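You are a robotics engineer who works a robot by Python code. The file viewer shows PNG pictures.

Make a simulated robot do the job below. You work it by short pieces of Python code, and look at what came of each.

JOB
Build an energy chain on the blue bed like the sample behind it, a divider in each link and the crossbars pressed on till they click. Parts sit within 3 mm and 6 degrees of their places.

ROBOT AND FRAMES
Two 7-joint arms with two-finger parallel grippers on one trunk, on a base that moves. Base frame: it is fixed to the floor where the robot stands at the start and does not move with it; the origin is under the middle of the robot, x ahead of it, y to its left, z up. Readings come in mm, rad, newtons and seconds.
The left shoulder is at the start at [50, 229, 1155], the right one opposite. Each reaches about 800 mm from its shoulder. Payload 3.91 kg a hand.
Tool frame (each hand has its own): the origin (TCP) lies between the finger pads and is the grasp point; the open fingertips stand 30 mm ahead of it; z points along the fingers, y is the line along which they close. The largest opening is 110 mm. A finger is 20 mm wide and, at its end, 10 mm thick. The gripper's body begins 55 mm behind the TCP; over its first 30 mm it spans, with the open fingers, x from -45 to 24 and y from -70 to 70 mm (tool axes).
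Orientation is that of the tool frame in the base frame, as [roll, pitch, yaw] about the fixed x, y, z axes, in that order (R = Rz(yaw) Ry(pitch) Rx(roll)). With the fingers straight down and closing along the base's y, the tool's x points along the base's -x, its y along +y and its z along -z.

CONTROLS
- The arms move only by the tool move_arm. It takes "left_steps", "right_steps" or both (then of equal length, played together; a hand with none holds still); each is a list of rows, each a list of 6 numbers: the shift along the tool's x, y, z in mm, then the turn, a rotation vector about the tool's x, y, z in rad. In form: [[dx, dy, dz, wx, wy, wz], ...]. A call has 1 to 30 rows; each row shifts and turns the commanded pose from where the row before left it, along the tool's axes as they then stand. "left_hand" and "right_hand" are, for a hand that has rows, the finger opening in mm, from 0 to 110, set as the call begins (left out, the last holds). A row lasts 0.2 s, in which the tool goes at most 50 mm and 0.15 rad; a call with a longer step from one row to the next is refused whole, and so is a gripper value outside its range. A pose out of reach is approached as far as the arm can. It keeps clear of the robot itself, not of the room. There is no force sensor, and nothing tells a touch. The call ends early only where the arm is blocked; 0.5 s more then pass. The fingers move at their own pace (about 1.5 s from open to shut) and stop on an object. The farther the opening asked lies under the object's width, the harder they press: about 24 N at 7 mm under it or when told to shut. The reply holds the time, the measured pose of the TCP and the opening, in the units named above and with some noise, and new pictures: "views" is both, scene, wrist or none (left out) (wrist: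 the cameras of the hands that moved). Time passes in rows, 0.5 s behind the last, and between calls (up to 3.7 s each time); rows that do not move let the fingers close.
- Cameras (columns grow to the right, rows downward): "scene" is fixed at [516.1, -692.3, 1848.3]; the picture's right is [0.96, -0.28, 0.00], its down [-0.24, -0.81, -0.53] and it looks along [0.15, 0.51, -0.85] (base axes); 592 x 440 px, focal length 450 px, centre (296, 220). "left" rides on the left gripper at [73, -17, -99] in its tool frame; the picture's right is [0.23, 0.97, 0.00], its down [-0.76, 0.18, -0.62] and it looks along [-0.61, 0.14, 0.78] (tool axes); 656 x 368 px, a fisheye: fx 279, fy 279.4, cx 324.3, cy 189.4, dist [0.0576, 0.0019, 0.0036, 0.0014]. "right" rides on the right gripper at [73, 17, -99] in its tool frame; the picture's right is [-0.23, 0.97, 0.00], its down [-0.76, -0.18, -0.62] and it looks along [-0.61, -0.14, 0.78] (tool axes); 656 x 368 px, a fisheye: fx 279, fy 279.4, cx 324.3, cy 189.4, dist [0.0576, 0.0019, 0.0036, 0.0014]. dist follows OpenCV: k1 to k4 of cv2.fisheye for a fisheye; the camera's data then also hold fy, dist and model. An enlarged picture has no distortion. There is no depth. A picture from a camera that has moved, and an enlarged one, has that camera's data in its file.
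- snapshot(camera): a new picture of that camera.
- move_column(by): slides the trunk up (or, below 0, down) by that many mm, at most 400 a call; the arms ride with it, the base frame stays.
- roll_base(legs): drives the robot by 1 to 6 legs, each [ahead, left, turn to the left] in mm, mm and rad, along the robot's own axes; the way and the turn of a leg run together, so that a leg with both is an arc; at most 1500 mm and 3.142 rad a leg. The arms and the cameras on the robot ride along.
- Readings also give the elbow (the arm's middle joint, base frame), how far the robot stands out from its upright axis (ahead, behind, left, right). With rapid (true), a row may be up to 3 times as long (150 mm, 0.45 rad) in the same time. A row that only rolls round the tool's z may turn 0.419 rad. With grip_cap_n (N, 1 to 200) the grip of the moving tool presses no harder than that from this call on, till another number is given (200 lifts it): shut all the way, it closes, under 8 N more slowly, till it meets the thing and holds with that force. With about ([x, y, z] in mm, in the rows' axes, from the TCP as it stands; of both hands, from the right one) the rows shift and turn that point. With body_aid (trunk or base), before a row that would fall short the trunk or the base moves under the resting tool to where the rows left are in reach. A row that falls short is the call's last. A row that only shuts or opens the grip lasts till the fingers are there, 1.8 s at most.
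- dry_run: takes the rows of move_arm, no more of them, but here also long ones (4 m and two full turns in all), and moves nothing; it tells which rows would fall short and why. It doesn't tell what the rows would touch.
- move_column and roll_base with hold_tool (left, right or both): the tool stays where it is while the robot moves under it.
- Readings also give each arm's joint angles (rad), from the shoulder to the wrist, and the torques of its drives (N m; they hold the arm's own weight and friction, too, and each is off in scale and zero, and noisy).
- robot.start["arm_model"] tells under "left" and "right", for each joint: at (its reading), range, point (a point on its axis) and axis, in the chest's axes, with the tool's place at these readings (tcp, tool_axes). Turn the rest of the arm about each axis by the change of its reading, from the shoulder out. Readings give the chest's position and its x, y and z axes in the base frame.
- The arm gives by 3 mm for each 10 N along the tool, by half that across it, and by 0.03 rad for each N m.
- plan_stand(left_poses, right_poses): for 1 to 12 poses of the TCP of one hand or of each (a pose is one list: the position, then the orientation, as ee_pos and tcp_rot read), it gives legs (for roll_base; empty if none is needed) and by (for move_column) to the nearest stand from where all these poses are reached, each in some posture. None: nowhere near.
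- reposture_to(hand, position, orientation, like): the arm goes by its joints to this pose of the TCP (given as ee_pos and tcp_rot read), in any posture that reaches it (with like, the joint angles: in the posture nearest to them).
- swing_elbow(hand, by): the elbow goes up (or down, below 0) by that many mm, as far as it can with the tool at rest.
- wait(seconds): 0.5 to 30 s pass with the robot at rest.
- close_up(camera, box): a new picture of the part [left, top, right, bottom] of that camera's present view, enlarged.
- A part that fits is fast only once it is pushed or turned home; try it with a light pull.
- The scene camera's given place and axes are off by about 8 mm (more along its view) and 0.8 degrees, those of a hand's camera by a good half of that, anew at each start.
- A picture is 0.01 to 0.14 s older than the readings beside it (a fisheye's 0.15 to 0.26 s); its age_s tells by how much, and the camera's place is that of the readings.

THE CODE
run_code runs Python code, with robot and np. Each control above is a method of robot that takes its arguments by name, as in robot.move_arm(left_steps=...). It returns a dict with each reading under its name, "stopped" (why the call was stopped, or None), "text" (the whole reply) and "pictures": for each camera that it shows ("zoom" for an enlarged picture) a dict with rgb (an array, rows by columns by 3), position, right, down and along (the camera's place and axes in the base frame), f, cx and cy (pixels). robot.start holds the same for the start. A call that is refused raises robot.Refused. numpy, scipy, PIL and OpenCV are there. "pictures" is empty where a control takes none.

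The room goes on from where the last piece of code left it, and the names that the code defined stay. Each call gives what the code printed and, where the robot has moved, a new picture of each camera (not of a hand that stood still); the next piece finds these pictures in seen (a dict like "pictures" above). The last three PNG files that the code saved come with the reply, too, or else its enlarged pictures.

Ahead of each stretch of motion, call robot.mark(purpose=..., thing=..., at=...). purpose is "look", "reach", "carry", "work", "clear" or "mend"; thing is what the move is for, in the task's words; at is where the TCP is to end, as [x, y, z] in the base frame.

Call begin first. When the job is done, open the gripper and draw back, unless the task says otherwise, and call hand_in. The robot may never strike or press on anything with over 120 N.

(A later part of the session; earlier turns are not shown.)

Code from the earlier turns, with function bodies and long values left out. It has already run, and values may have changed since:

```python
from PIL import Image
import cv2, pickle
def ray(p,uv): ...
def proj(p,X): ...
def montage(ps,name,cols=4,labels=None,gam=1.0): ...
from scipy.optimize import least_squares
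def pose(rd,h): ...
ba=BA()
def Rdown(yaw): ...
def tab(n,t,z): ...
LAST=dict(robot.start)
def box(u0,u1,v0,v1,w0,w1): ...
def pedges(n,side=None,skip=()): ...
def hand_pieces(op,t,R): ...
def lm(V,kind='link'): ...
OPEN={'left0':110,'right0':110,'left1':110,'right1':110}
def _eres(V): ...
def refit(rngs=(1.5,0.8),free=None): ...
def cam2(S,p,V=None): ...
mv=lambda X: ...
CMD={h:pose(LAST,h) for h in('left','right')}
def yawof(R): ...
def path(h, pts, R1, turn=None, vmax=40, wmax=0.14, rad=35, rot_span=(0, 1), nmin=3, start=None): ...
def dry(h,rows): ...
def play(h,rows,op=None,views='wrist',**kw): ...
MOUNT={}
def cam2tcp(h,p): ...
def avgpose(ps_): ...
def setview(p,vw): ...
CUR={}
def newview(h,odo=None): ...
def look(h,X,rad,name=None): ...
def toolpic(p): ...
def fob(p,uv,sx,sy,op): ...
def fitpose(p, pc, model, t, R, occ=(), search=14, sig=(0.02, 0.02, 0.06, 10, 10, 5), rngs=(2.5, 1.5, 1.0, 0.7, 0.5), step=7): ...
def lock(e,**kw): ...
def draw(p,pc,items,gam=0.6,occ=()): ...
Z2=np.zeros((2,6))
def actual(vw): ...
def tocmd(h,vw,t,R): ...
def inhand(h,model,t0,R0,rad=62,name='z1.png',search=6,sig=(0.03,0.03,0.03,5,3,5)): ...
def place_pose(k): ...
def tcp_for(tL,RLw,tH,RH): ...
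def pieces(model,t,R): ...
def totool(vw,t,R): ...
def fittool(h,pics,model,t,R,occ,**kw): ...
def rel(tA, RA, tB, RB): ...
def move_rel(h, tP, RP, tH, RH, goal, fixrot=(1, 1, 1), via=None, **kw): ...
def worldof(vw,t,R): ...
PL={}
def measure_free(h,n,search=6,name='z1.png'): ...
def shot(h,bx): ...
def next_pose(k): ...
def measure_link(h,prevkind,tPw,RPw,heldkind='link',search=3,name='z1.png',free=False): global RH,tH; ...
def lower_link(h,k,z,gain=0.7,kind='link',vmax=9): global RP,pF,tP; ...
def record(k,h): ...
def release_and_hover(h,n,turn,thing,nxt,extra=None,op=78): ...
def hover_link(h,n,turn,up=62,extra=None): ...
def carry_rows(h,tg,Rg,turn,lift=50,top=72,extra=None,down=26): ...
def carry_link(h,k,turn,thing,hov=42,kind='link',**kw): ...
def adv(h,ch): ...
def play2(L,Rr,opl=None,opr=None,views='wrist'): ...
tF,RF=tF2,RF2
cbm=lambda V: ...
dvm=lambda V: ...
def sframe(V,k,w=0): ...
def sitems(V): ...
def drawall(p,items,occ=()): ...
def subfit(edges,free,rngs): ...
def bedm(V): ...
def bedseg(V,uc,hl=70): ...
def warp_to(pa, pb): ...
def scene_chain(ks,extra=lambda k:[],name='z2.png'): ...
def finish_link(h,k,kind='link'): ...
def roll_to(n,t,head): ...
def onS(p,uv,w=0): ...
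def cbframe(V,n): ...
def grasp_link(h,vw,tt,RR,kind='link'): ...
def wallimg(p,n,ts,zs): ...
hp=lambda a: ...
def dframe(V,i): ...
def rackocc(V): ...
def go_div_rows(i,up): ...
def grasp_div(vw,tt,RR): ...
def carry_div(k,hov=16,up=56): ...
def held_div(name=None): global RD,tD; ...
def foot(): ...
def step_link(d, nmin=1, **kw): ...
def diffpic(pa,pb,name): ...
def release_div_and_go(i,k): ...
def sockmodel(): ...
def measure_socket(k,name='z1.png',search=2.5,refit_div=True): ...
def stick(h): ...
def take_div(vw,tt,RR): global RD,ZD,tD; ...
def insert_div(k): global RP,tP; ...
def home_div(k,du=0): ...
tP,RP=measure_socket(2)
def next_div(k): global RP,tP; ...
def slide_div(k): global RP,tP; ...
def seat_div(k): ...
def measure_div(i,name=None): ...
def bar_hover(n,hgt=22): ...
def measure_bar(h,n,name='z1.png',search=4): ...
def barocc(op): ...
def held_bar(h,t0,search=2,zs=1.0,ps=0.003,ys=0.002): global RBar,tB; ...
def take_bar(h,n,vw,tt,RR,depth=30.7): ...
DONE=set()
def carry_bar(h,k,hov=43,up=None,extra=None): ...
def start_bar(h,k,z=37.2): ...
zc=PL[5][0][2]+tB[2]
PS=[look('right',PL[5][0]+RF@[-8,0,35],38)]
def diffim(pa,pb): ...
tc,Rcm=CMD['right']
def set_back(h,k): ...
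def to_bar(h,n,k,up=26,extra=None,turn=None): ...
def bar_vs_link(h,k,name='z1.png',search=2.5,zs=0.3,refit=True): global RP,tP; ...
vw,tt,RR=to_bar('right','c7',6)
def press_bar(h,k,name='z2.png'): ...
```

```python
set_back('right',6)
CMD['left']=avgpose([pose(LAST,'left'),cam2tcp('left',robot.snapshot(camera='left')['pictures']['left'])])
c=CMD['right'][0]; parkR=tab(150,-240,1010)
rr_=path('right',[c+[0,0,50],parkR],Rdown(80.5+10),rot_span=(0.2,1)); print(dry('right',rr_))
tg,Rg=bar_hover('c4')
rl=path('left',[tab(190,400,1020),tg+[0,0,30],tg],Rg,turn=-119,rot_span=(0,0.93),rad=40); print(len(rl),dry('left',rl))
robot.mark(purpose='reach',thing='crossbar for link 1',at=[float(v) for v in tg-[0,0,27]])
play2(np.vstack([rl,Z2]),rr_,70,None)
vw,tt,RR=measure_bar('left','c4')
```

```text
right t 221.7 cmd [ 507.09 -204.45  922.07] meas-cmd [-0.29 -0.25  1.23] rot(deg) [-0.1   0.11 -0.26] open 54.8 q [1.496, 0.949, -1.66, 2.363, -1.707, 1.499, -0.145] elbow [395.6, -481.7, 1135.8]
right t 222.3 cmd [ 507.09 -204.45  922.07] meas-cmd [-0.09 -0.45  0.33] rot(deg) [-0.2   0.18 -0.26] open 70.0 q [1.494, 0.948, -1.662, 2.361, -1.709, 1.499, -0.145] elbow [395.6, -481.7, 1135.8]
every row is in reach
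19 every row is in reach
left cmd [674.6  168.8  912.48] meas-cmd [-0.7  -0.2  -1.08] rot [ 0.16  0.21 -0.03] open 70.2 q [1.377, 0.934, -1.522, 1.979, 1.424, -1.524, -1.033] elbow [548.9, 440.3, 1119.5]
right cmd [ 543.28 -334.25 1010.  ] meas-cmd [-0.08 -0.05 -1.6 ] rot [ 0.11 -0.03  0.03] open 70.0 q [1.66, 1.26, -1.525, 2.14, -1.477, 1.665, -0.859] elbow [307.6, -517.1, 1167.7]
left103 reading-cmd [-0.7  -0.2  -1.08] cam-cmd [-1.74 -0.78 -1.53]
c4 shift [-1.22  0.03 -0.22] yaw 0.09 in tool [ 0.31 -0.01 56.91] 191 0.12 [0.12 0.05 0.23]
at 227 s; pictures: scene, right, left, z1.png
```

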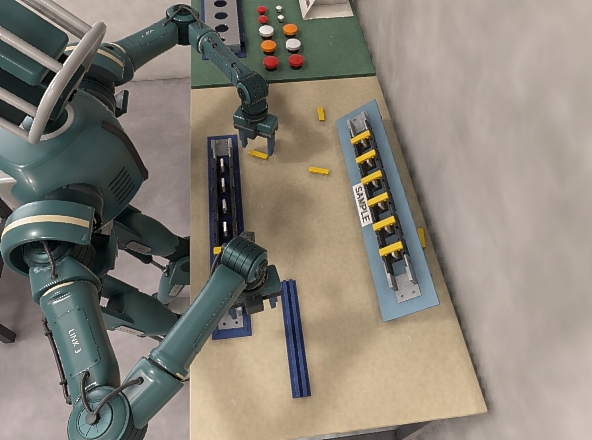

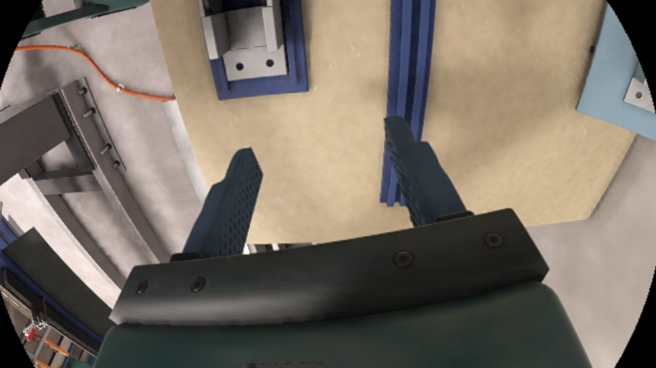

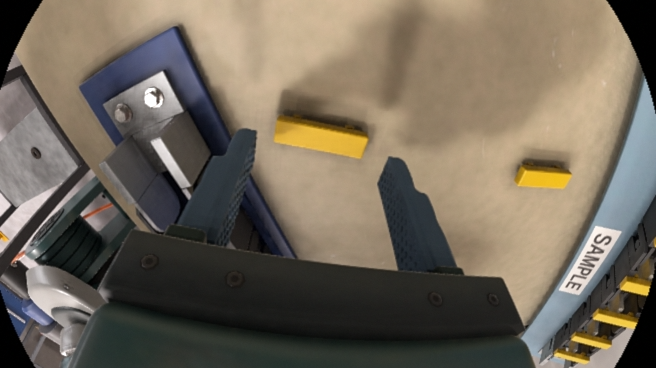

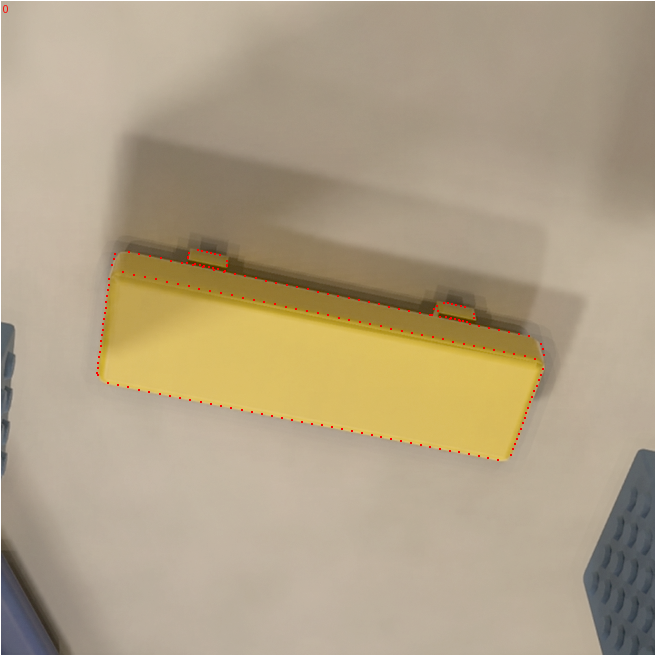

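```python
HP=[]
def handpic(h,rad=130):
    t,R=actual(CUR[h]['view']); p=look('scene',t+R@[15,0,-95],rad); HP.append((h,p,t,R)); return p
p=handpic('left'); Image.fromarray(p['rgb']).save('z3.png')
im=take_bar('left','c4',vw,tt,RR)
if 54<LAST['left_opening']<57 and 29.7<tB[2]<32.5 and carry_bar('left',1): pA=bar_vs_link('left',1)
```

```text
left t 227.6 cmd [674.   169.07 885.73] meas-cmd [-2.3   0.33  0.17] rot(deg) [ 0.26 -0.01 -0.  ] open 70.2 q [1.354, 0.934, -1.574, 1.972, 1.377, -1.457, -1.031] elbow [549.7, 442.6, 1113.0]
left t 228.4 cmd [674.   169.07 885.73] meas-cmd [-2.3   0.33  0.07] rot(deg) [ 0.11 -0.11 -0.  ] open 54.9 q [1.353, 0.935, -1.573, 1.97, 1.379, -1.454, -1.035] elbow [549.9, 440.7, 1113.5]
left104 reading-cmd [-2.3   0.33  0.07] cam-cmd [-0.69 -0.35 -0.04]
depth by readings 31.26
held bar [-0.35  0.02 31.44] [-0.   -0.    0.39] 185 0.27 [0.13 0.06 0.21]
left t 230.4 cmd [566.32 142.69 930.4 ] meas-cmd [-0.72  0.51 -0.9 ] rot(deg) [0.12 0.   0.04] open 54.9 q [1.426, 0.946, -1.543, 2.368, 1.447, -1.571, -0.161] elbow [548.7, 443.7, 1120.8]
left105 reading-cmd [-0.72  0.51 -0.9 ] cam-cmd [-1.64  1.14 -0.5 ]
held bar [-0.41 -0.   31.44] [-0.   -0.    0.39] 187 0.42 [0.04 0.05 0.01]
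link shift [-0.68 -0.16  2.16] 362 0.31 BAR in link frame [-1.32 -1.15 44.46] [ 0.    0.17 -0.08]
at 230 s; pictures: scene, left, z3.png, z1.png
```

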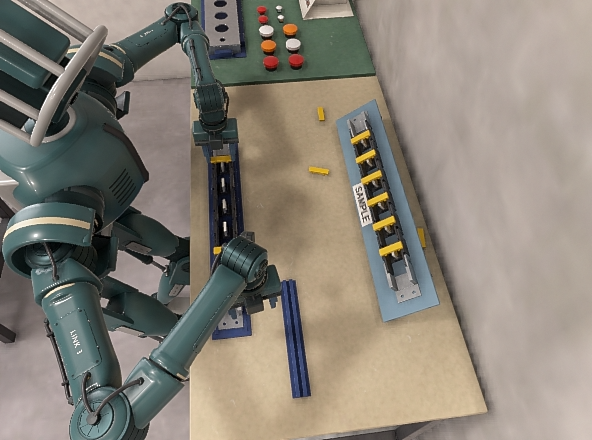

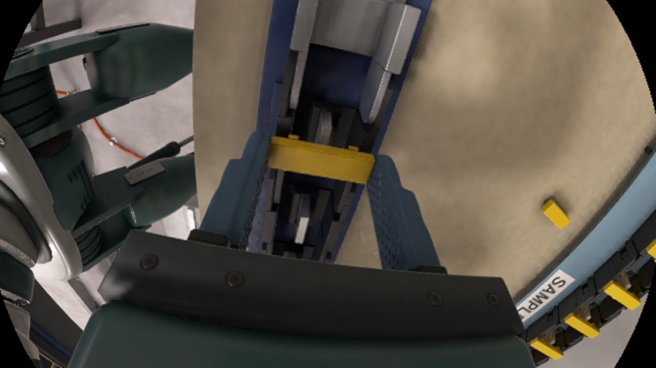

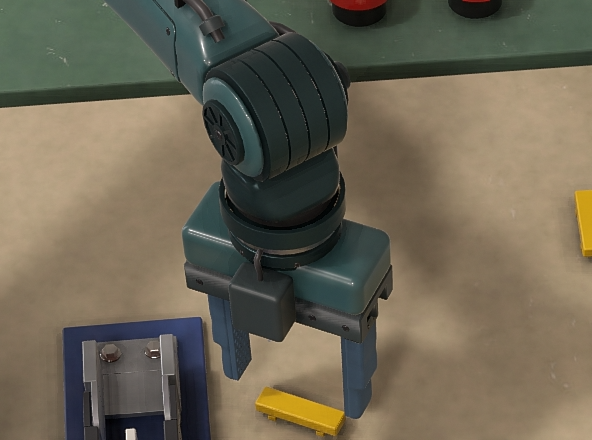

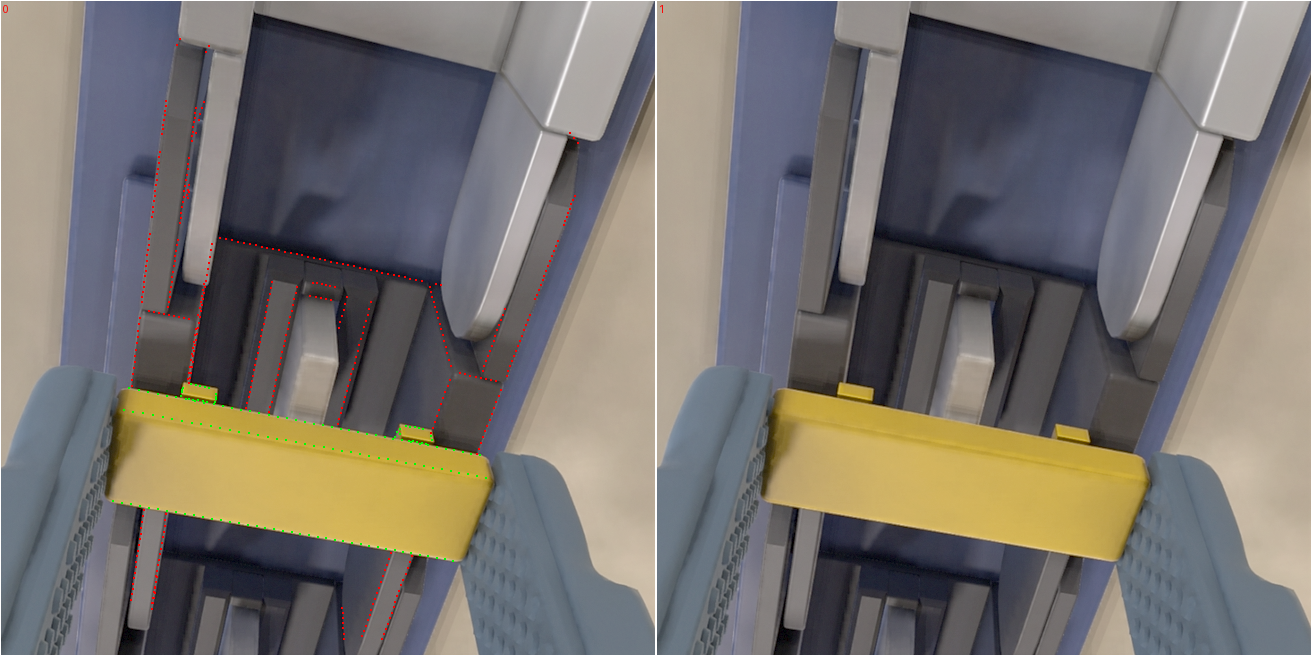

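```python
pA=bar_vs_link('left',1,zs=0.08,refit=False,name=None)
pA=start_bar('left',1)
press_bar('left',1)
```

```text
left106 reading-cmd [-0.72  0.51 -0.9 ] cam-cmd [-1.64  1.14 -0.5 ]
link shift [-0.68 -0.16  2.15] 360 0.31 BAR in link frame [-1.32 -1.15 44.45] [ 0.    0.17 -0.08]
bar at [-1.32 -1.15 44.45] stick [-1.18  0.82 -0.7 ]
left t 231.5 cmd [566.76 141.53 924.6 ] meas-cmd [ 0.14 -0.43  0.9 ] rot(deg) [0.12 0.   0.04] open 54.9 q [1.415, 0.937, -1.55, 2.36, 1.433, -1.566, -0.159] elbow [551.5, 442.4, 1122.0]
left107 reading-cmd [ 0.14 -0.43  0.9 ] cam-cmd [-1.22 -0.68  1.16]
link shift [-1.17  0.07  0.13] 401 0.37 BAR in link frame [ 0.52  0.12 38.36] [ 0.03  0.16 -0.23]
left t 232.8 cmd [566.76 141.53 914.9 ] meas-cmd [0.04 1.07 8.5 ] rot(deg) [ 0.07 -0.28 -0.08] open 54.9 q [1.407, 0.939, -1.552, 2.358, 1.419, -1.56, -0.162] elbow [549.7, 442.0, 1120.5]
left108 reading-cmd [0.04 1.07 8.5 ] cam-cmd [0.52 1.13 8.16]
link shift [0.37 0.76 0.19] 370 0.34 BAR in link frame [ 0.27  0.07 36.02] [ 0.24  0.17 -0.27]
left t 233.9 cmd [566.76 141.53 926.7 ] meas-cmd [-0.66 -0.43 -0.9 ] rot(deg) [ 0.23 -0.01 -0.02] open 54.9 q [1.414, 0.939, -1.545, 2.361, 1.433, -1.569, -0.159] elbow [550.9, 440.1, 1121.4]
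left109 reading-cmd [-0.66 -0.43 -0.9 ] cam-cmd [-1.   -0.36 -0.52]
pressed at 36.0 pulled to 38.4
at 234 s; pictures: scene, left, z1.png, z2.png
```

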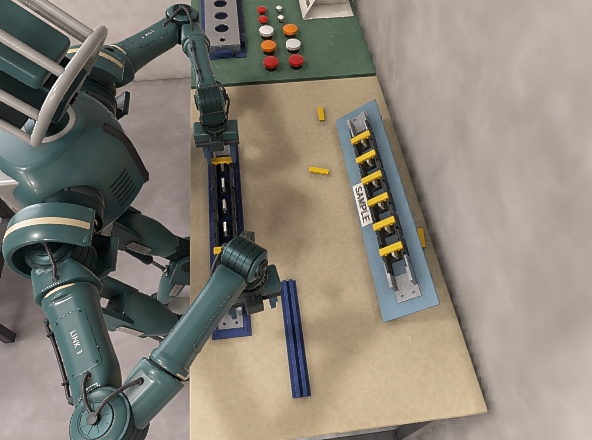

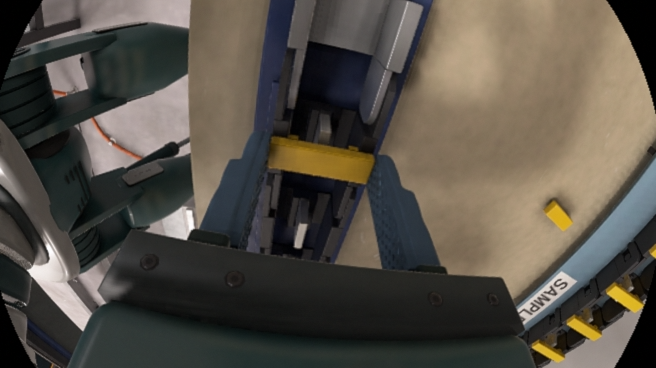

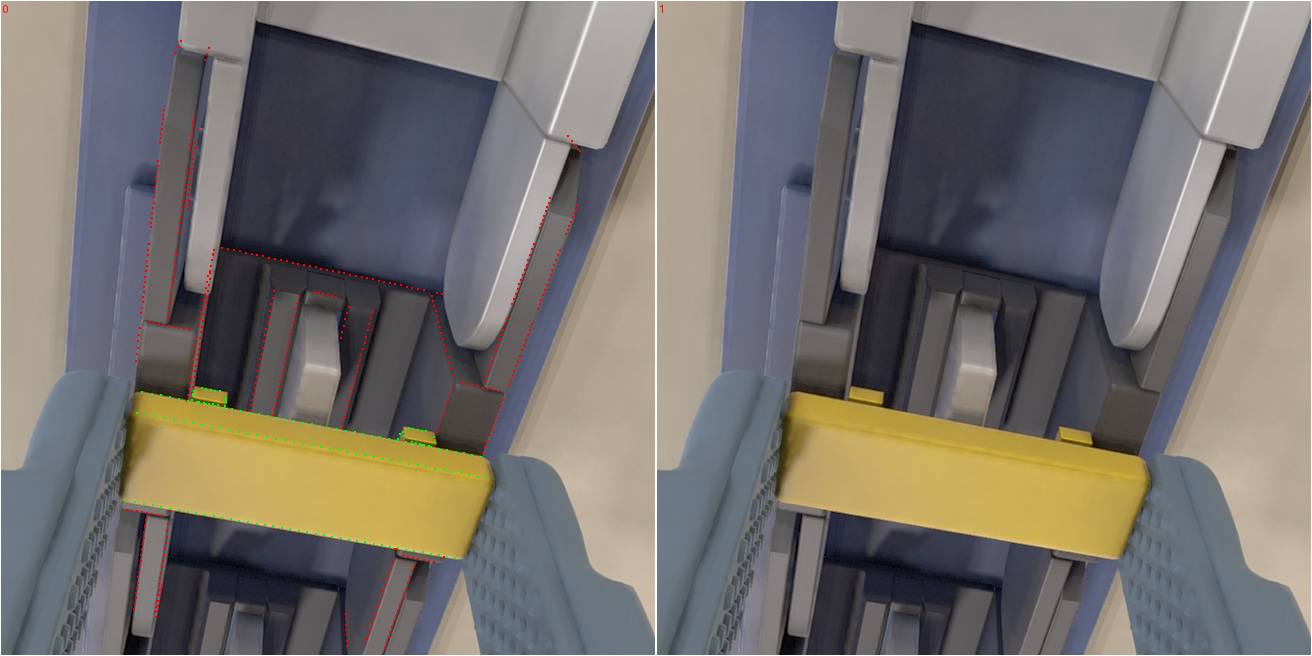

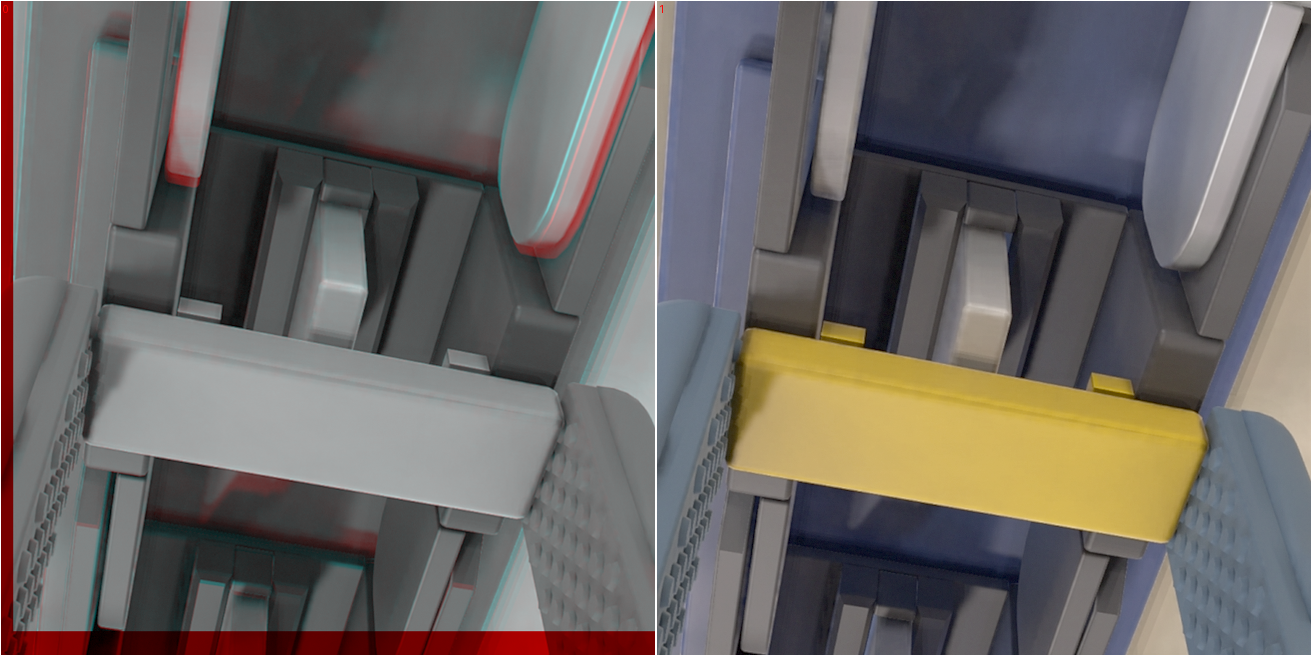

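```python
set_back('left',1)
vw,tt,RR=to_bar('left','ctop',2,turn=87)
p=handpic('left',120); Image.fromarray(p['rgb']).save('z3.png')
t,R=actual(vw); p=look('scene',t+R@[65,-15,-105],60); HP.append(('left',p,t,R)); Image.fromarray(p['rgb']).save('z2.png')
```

```text
left t 234.6 cmd [566.76 141.53 922.1 ] meas-cmd [-0.96  1.87  1.  ] rot(deg) [ 0.1  -0.11 -0.13] open 54.9 q [1.407, 0.941, -1.55, 2.361, 1.421, -1.562, -0.161] elbow [550.0, 441.5, 1118.9]
left t 235.2 cmd [566.76 141.53 922.1 ] meas-cmd [-0.86  0.27 -0.4 ] rot(deg) [-0.02 -0.09 -0.08] open 69.8 q [1.403, 0.941, -1.55, 2.361, 1.417, -1.56, -0.162] elbow [550.0, 441.5, 1118.9]
left t 238.9 cmd [901.39 276.14 912.48] meas-cmd [-0.99 -0.84 -0.18] rot(deg) [-0.11 -0.09 -0.13] open 69.8 q [1.426, 0.574, -1.433, 0.712, 1.449, -1.513, 0.086] elbow [609.9, 345.3, 1120.3]
left110 reading-cmd [-0.99 -0.84 -0.18] cam-cmd [-1.91 -0.47 -0.83]
ctop shift [-0.12 -1.14  0.39] yaw -0.12 in tool [-1.27 -0.09 57.1 ] 191 0.12 [0.12 0.05 0.23]
at 239 s; pictures: scene, left, z3.png, z2.png
```

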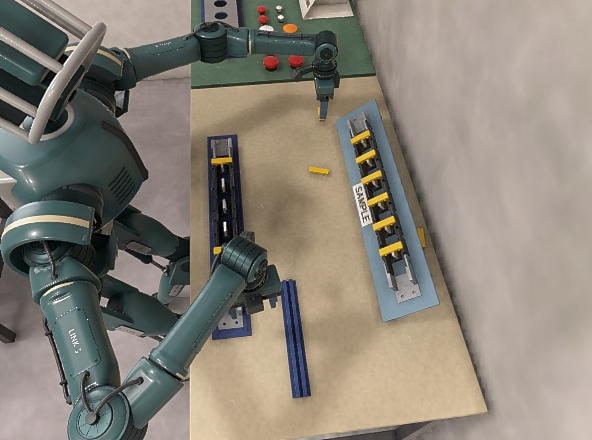

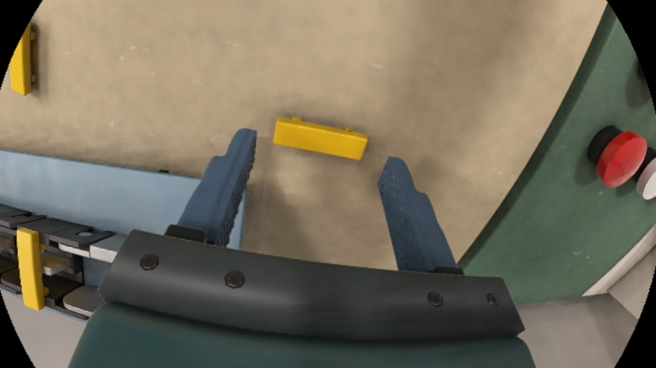

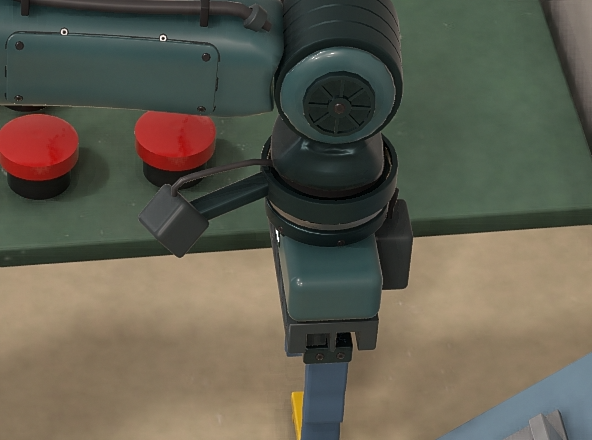

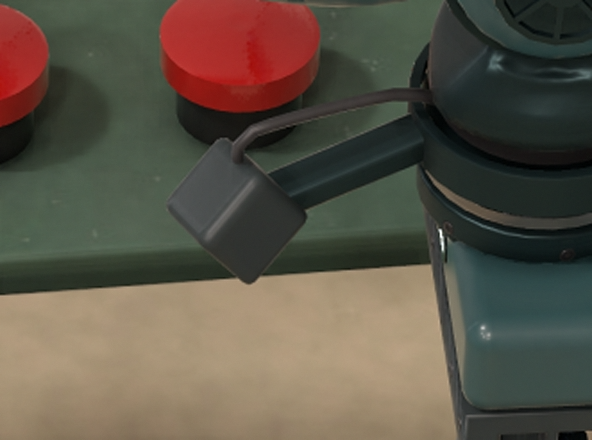

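```python
h,p,t,R=HP[-1]; pc=ba.cam(p); m,A=MOUNT['left']
def toolray(p,t,R,uv):
    o,d=ray(ba.cam(p),uv); return R.T@(o-t),R.T@d
# housing: a box in the camera's nominal axes
pk={(1,-1,1):None}
corners={'a':(249,285),'b':(308,214),'c':(244,160),'d':(202,237),'e':(166,205),'f':(221,137)}
def hb(x,Rm,c0):
    a,b,d0,d1=x[:4]; return box(-a,a,-b,b,-d1,-d0)@Rm.T+c0
for lab,(Rm,c0) in {'nom':(A,m)}.items():
    V=hb([14,14,2,28],Rm,c0); print(proj(pc,V@R.T+t).round(), V.round(1))
def hull_res(x):
    V=box(-x[0],x[0],-x[1],x[1],-x[3],-x[2])+[x[4],x[5],0]; uv=proj(pc,(V@A.T+m)@R.T+t)
    return np.r_[[np.min(np.linalg.norm(uv-c_,axis=1))/2 for c_ in corners.values()],x[4]/3,x[5]/3,(x[:4]-[14,14,2,28])/10]
so=least_squares(hull_res,[14,14,2,28,0,0]); print(so.x,so.fun[:6]*2)
x=so.x; HV=(box(-x[0],x[0],-x[1],x[1],-x[3],-x[2])+[x[4],x[5],0])@A.T+m; print(HV)
h2,p2,t2,R2=HP[-2]
def wire(im,p,t,R,V,cl):
    uv=proj(ba.cam(p),V@R.T+t); n=len(V)//2
    for i,j in pedges(n): cv2.line(im,tuple(int(v) for v in uv[i]),tuple(int(v) for v in uv[j]),cl,1)
ims=[]
for hh,pp,tt_,RR_ in(HP[0],HP[-2]):
    im=(255*(pp['rgb']/255.)**0.6).astype(np.uint8).copy()
    wire(im,pp,tt_,RR_,HV,(255,0,0)); wire(im,pp,tt_,RR_,box(-24,24,-70,70,-103,-55),(255,255,0)); wire(im,pp,tt_,RR_,box(-45,-24,-20,20,-105,-62),(0,255,255))
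    ims.append(im)
    for uv in ([(402,85),(340,104),(398,165),(411,240)] if pp is p2 else []):
        o,d=toolray(pp,tt_,RR_,uv); print(uv,'at y=0',o-d*o[1]/d[1],'at y=-40',o-d*(o[1]+40)/d[1])
Image.fromarray(cv2.resize(np.vstack(ims),None,fx=1.5,fy=1.5)).save('z1.png')
```

```text
[[176. 266.]
 [143. 196.]
 [203. 247.]
 [235. 317.]
 [258. 193.]
 [225. 124.]
 [284. 177.]
 [317. 246.]] [[  97.8  -37.3 -111.8]
 [ 104.2  -10.  -111.8]
 [  88.4   -6.3  -91.5]
 [  82.   -33.6  -91.5]
 [  76.5  -32.3 -129.3]
 [  82.9   -5.1 -129.3]
 [  67.1   -1.4 -109. ]
 [  60.7  -28.6 -109. ]]
[ 7.25 12.01  4.86 29.68  1.08  2.72] [16.58  6.63  9.09 16.   12.22  9.93]
[[  97.    -29.08 -116.08]
 [ 100.3   -14.96 -116.08]
 [  85.22  -11.44  -96.7 ]
 [  81.92  -25.55  -96.7 ]
 [  78.74  -24.8  -131.08]
 [  82.03  -10.69 -131.07]
 [  66.95   -7.17 -111.69]
 [  63.65  -21.28 -111.69]]
(402, 85) at y=0 [ -32.87    0.   -174.21] at y=-40 [ -24.94  -40.   -204.07]
(340, 104) at y=0 [  -2.77    0.   -164.61] at y=-40 [   3.99  -40.   -194.85]
(398, 165) at y=0 [ -35.18    0.   -126.68] at y=-40 [ -27.15  -40.   -158.4 ]
(411, 240) at y=0 [-46.41  -0.   -78.7 ] at y=-40 [ -37.94  -40.   -112.29]
at 239 s; pictures: z1.png
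```

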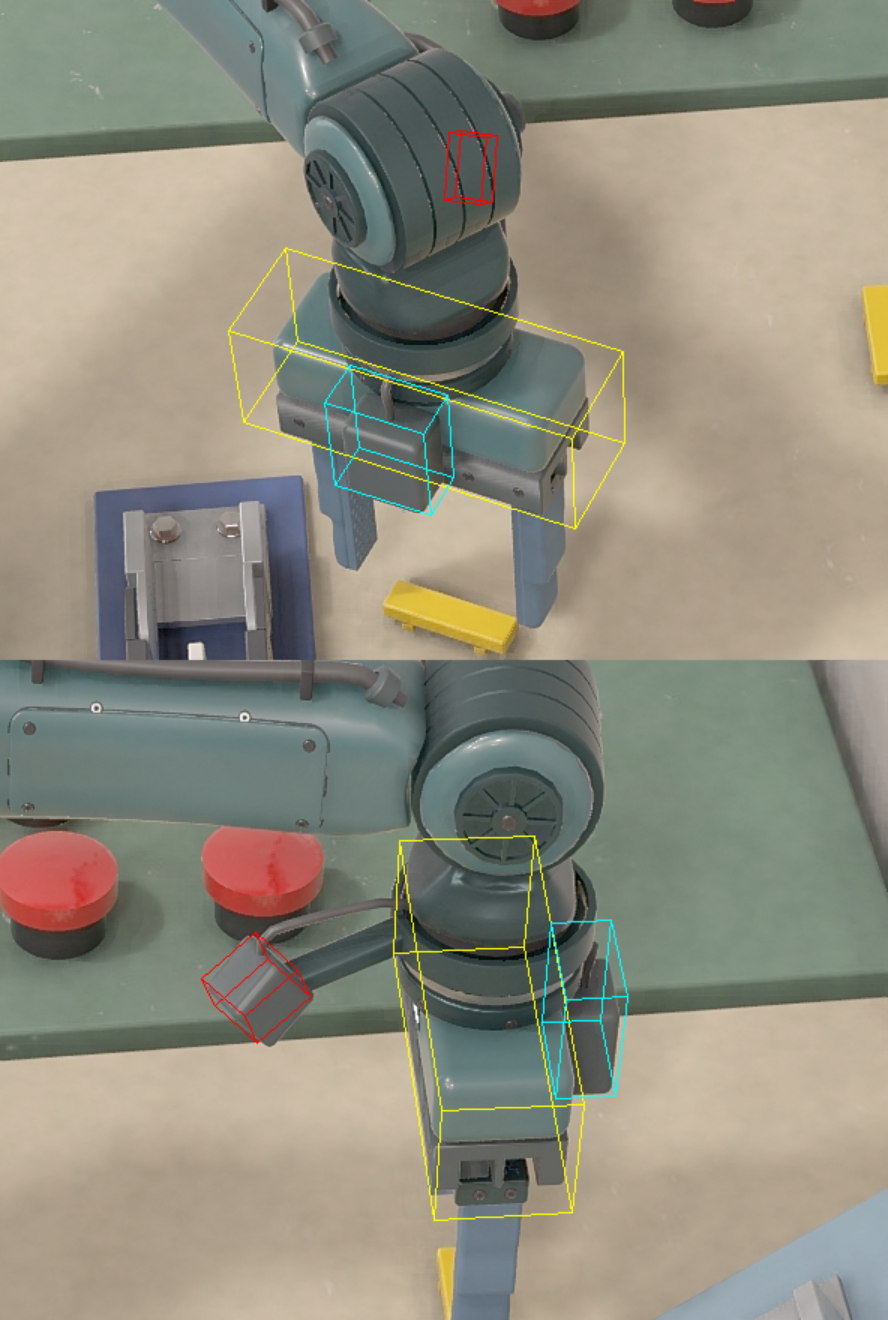

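```python
for y_ in(-25,-30,-34):
    o,d=toolray(HP[-1][1],HP[-1][2],HP[-1][3],(249,285)); print(o+d*(y_-o[1])/d[1])
im=take_bar('left','ctop',vw,tt,RR)
if 54<LAST['left_opening']<57 and 29.7<tB[2]<32.7 and carry_bar('left',2):
    pA=bar_vs_link('left',2,zs=0.1)
    pA=start_bar('left',2)
    press_bar('left',2)
```

```text
[ 77.84 -25.   -94.32]
[ 78.3  -30.   -98.55]
[  78.67  -34.   -101.93]
left t 239.9 cmd [901.99 275.33 885.63] meas-cmd [-0.39  0.07  0.27] rot(deg) [-0.29 -0.18 -0.16] open 69.8 q [1.382, 0.543, -1.426, 0.651, 1.438, -1.468, 0.056] elbow [609.0, 335.4, 1107.6]
left t 240.7 cmd [901.99 275.33 885.63] meas-cmd [-0.39  0.17  0.27] rot(deg) [ 0.18  0.07 -0.11] open 55.2 q [1.384, 0.536, -1.429, 0.642, 1.435, -1.471, 0.054] elbow [606.6, 334.3, 1109.5]
left111 reading-cmd [-0.39  0.17  0.27] cam-cmd [-0.48  0.44  0.07]
depth by readings 31.32
held bar [ 0.5   0.06 31.21] [-0.   -0.06  0.06] 192 0.27 [0.13 0.05 0.21]
left t 244.4 cmd [554.4   73.15 930.17] meas-cmd [-2.3  -1.35 -0.67] rot(deg) [ 0.03 -0.16  0.17] open 55.2 q [1.414, 0.661, -1.548, 2.285, 1.426, -1.597, 0.047] elbow [596.3, 371.3, 1115.8]
left112 reading-cmd [-2.3  -1.35 -0.67] cam-cmd [-2.77 -0.73  0.39]
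held bar [ 0.48  0.02 31.21] [-0.   -0.01  0.05] 190 0.5 [0.05 0.05 0.  ]
link shift [-1.23 -1.34  0.08] 389 0.35 BAR in link frame [ 0.22 -0.94 42.95] [0.16 0.06 0.4 ]
bar at [ 0.22 -0.94 42.95] stick [-2.54 -1.04 -0.14]
left t 245.5 cmd [554.36  72.79 924.37] meas-cmd [-0.26 -0.99 -1.17] rot(deg) [ 0.14 -0.18  0.17] open 55.2 q [1.403, 0.661, -1.557, 2.279, 1.408, -1.59, 0.042] elbow [594.8, 372.5, 1115.2]
left113 reading-cmd [-0.26 -0.99 -1.17] cam-cmd [-0.23 -0.37 -1.25]
link shift [-0.45  0.06  1.02] 394 0.34 BAR in link frame [ 0.56 -0.11 37.01] [0.19 0.17 0.18]
left t 246.8 cmd [554.36  72.79 914.67] meas-cmd [-0.36 -0.69  8.53] rot(deg) [ 0.05 -0.39  0.11] open 55.2 q [1.4, 0.661, -1.56, 2.278, 1.4, -1.59, 0.04] elbow [595.9, 371.5, 1108.0]
left114 reading-cmd [-0.36 -0.69  8.53] cam-cmd [-0.65  0.29  8.02]
link shift [-0.17 -0.26 -0.15] 397 0.33 BAR in link frame [ 0.4  -0.01 35.63] [0.4  0.18 0.12]
left t 248.0 cmd [554.36  72.79 926.47] meas-cmd [-1.36  0.91 -0.57] rot(deg) [ 0.12 -0.34  0.17] open 55.2 q [1.405, 0.665, -1.552, 2.283, 1.41, -1.593, 0.044] elbow [594.8, 369.8, 1110.9]
left115 reading-cmd [-1.36  0.91 -0.57] cam-cmd [-1.43  0.69 -0.84]
pressed at 36.0 pulled to 38.7
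at 248 s; pictures: scene, left, z1.png, z2.png
```

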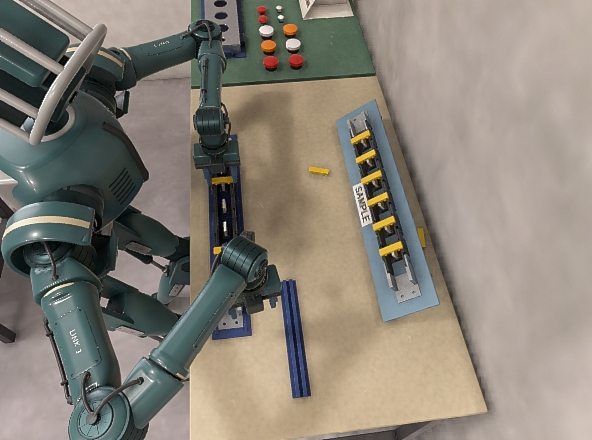

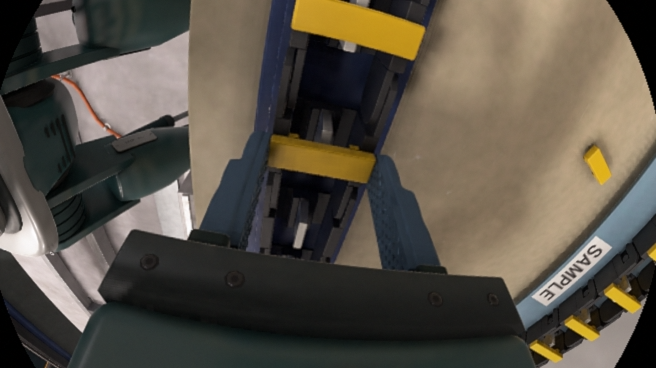

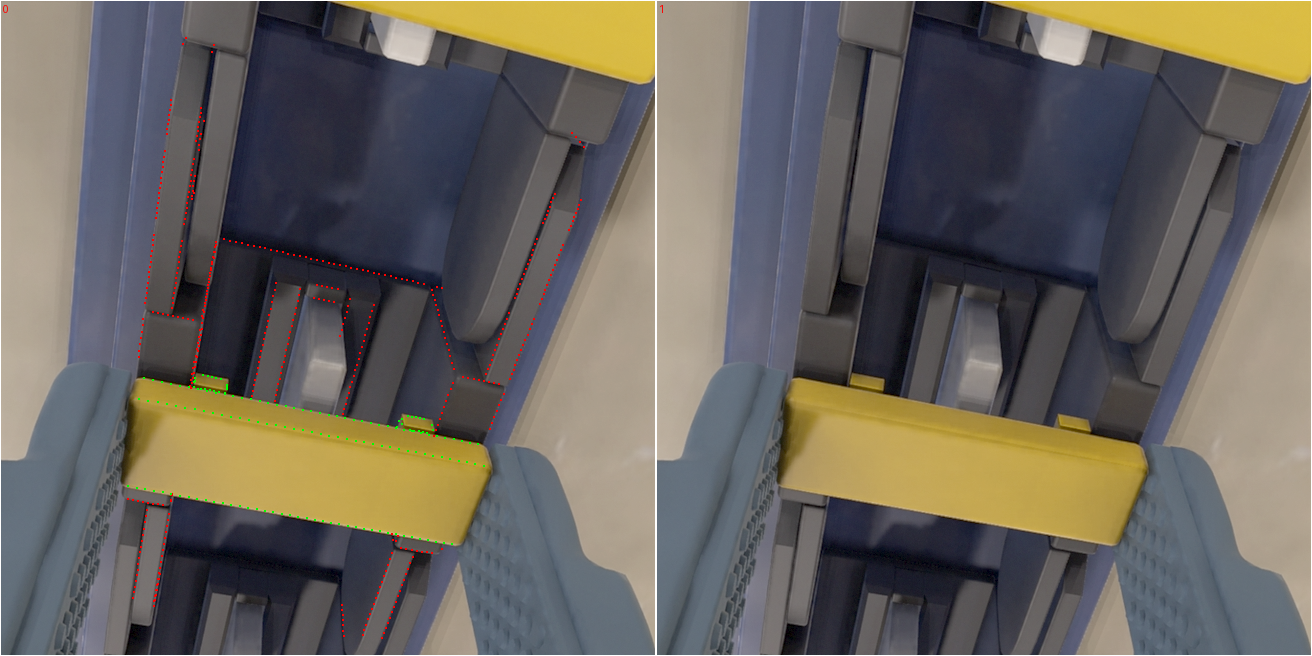

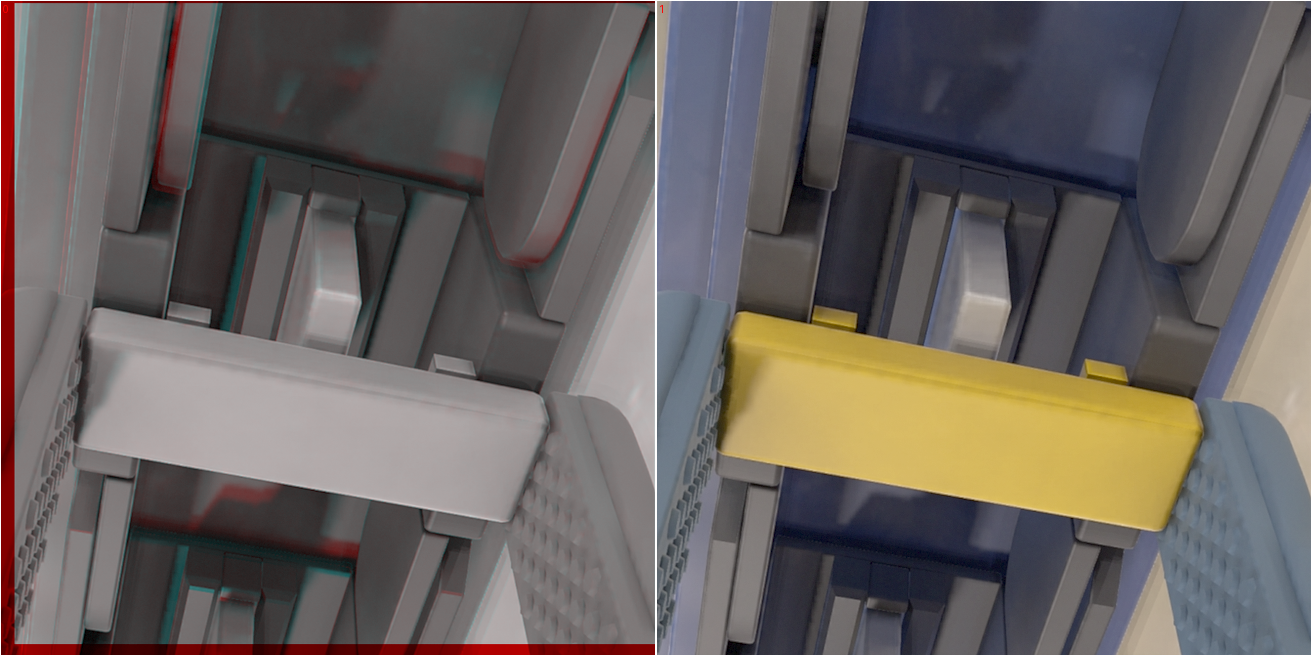

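```python
set_back('left',2)
vw,tt,RR=to_bar('left','cmid',3)
def scene_all(ks,name='z1.png'):
    out=[]
    for k in ks:
        t,R=PL[k]; p=look('scene',t+[0,0,22],45); pc=ba.cam(p); kind='EB' if k==7 else 'link'
        p0=look('scene',t+[0,0,17],72); 
        on=[V for j in(k-1,k+1) if j==0 or j in PL for V in pieces(lm(ba.v,'FB' if j==0 else 'EB' if j==7 else 'link'),*((tF,RF) if j==0 else PL[j]))]
        ob=[V for j in(k,k+1) if j in DONE for V in pieces(cbm(ba.v),PL[j][0]+[0,0,35.7],RF)]
        od=pieces(dvm(ba.v),t+[0,0,33],R) if k<7 else []
        tt,RR,inf=fitpose(p0,ba.cam(p0),lm(ba.v,kind),t,R,on+ob+od,search=2.5,sig=(1e-4,1e-4,0.02,3,3,0.01),step=4,rngs=(1.5,1,0.7,0.7))
        d,a=rel(tF,RF,tt,RR); txt='link %d off %s yaw %.1f'%(k,d[:2]-[70*k,0],a[2]); its=[(lm(ba.v,kind),tt,RR)]
        if k<7:
            td,Rd,inf=fitpose(p,pc,dvm(ba.v),tt+[0,0,33],RR,pieces(lm(ba.v),tt,RR)+ob+[box(14.6,17,-3,3,3,11.3)@RR.T+tt],search=2.5,sig=(0.1,1e-3,0.03,0.5,3,0.05),step=3,rngs=(1.5,1,0.7,0.7))
            d,a=rel(tt,RR,td,Rd); txt+=' | divider top %s rot %s'%(d,a); its.append((dvm(ba.v),td,Rd))
            if k in DONE:
                tb,Rb_,inf=fitpose(p,pc,cbm(ba.v),tt+[0,0,35.7],RR,pieces(lm(ba.v),tt,RR),search=2,sig=(1e-3,1e-3,0.03,3,3,0.05),step=3,rngs=(1.5,1,0.7,0.7))
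                d,a=rel(tt,RR,tb,Rb_); txt+=' | bar %s yaw %.1f'%(d,a[2]); its.append((cbm(ba.v),tb,Rb_))
        print(txt); q=draw(p,pc,its[1:],occ=pieces(*its[0])); out.append(dict(q,rgb=q['rgb'][:,76:516]))
    montage(out,name,cols=3)
scene_all([1,2,3,4])
```

```text
left t 248.6 cmd [554.36  72.79 921.87] meas-cmd [-1.06  0.01  0.73] rot(deg) [ 0.16 -0.41  0.11] open 55.2 q [1.398, 0.661, -1.559, 2.281, 1.401, -1.592, 0.044] elbow [593.9, 371.3, 1110.9]
left t 249.2 cmd [554.36  72.79 921.87] meas-cmd [-1.76  0.71 -0.07] rot(deg) [0.13 0.07 0.05] open 70.0 q [1.396, 0.661, -1.56, 2.274, 1.405, -1.59, 0.038] elbow [596.3, 368.7, 1109.4]
left t 251.7 cmd [824.16  64.12 912.48] meas-cmd [-0.56  0.08 -0.88] rot(deg) [ 0.37 -0.03 -0.05] open 70.0 q [1.433, 0.384, -1.508, 1.124, 1.449, -1.529, -1.162] elbow [621.5, 285.0, 1118.9]
left116 reading-cmd [-0.56  0.08 -0.88] cam-cmd [-1.75  0.7   0.22]
cmid shift [ 0.02 -1.19  0.41] yaw -0.15 in tool [-1.19  1.89 57.25] 189 0.12 [0.12 0.05 0.23]
link 1 off [-0.28 -0.74] yaw -0.2 | divider top [-0.03 -0.22 33.  ] rot [ 0.46  0.   -0.61] | bar [-0.63  0.2  35.71] yaw -0.1
link 2 off [-0.58 -1.46] yaw -0.3 | divider top [ 0.44  0.33 33.  ] rot [ 0.49  0.   -0.05] | bar [-0.61  0.16 35.71] yaw 0.2
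link 3 off [-0.2  -1.12] yaw -0.1 | divider top [-0.2  0.1 33. ] rot [ 0.37  0.01 -0.87]
link 4 off [ 0.23 -0.91] yaw -0.0 | divider top [-0.38  0.06 33.  ] rot [ 0.58  0.01 -0.84]
at 252 s; pictures: scene, left, z1.png
```

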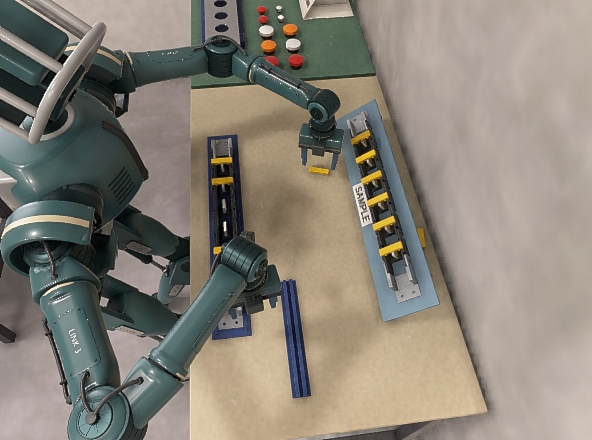

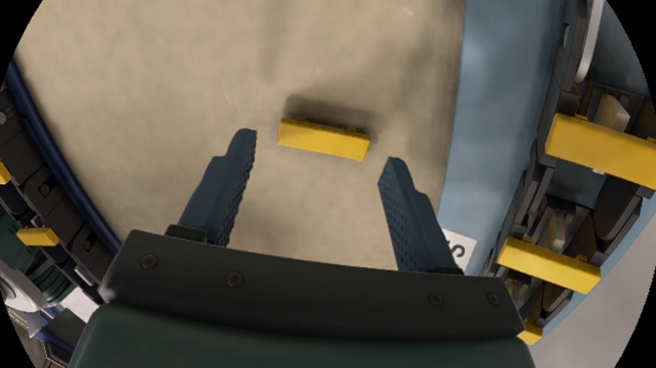

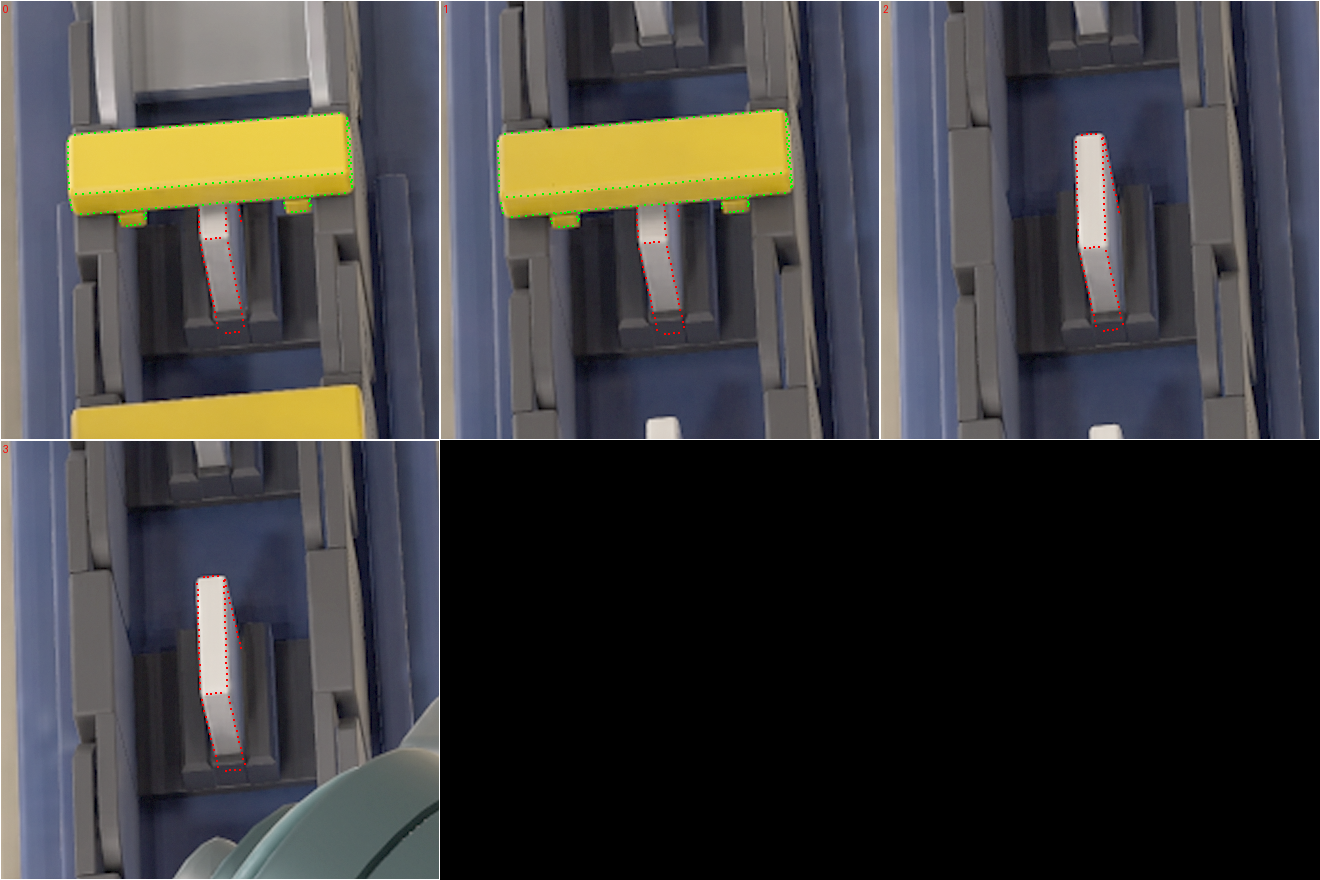

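```python
im=take_bar('left','cmid',vw,tt,RR)
print(LAST['left_opening'], tB)
ok=False
if 54<LAST['left_opening']<57 and 29.7<tB[2]<32.7:
    ok=carry_bar('left',3)
    print(ok)
    if ok:
        bar_vs_link('left',3,zs=0.1)
```

```text
left t 252.8 cmd [824.76  62.73 885.55] meas-cmd [-1.16 -0.23 -0.85] rot(deg) [ 0.09 -0.11  0.09] open 70.0 q [1.415, 0.372, -1.557, 1.096, 1.464, -1.464, -1.175] elbow [620.5, 284.3, 1108.6]
left t 253.5 cmd [824.76  62.73 885.55] meas-cmd [-1.26 -0.33 -0.95] rot(deg) [ 0.09 -0.11  0.09] open 55.1 q [1.415, 0.372, -1.557, 1.096, 1.464, -1.464, -1.175] elbow [620.5, 284.3, 1108.6]
left117 reading-cmd [-1.26 -0.33 -0.95] cam-cmd [-2.2   0.5  -1.32]
depth by readings 29.94
held bar [ 0.81 -0.01 29.53] [ 0.   -0.1  -0.03] 194 0.3 [0.13 0.06 0.21]
55.1 [ 0.81 -0.01 29.53]
at 254 s; pictures: scene, left, 688_zoom.png
```

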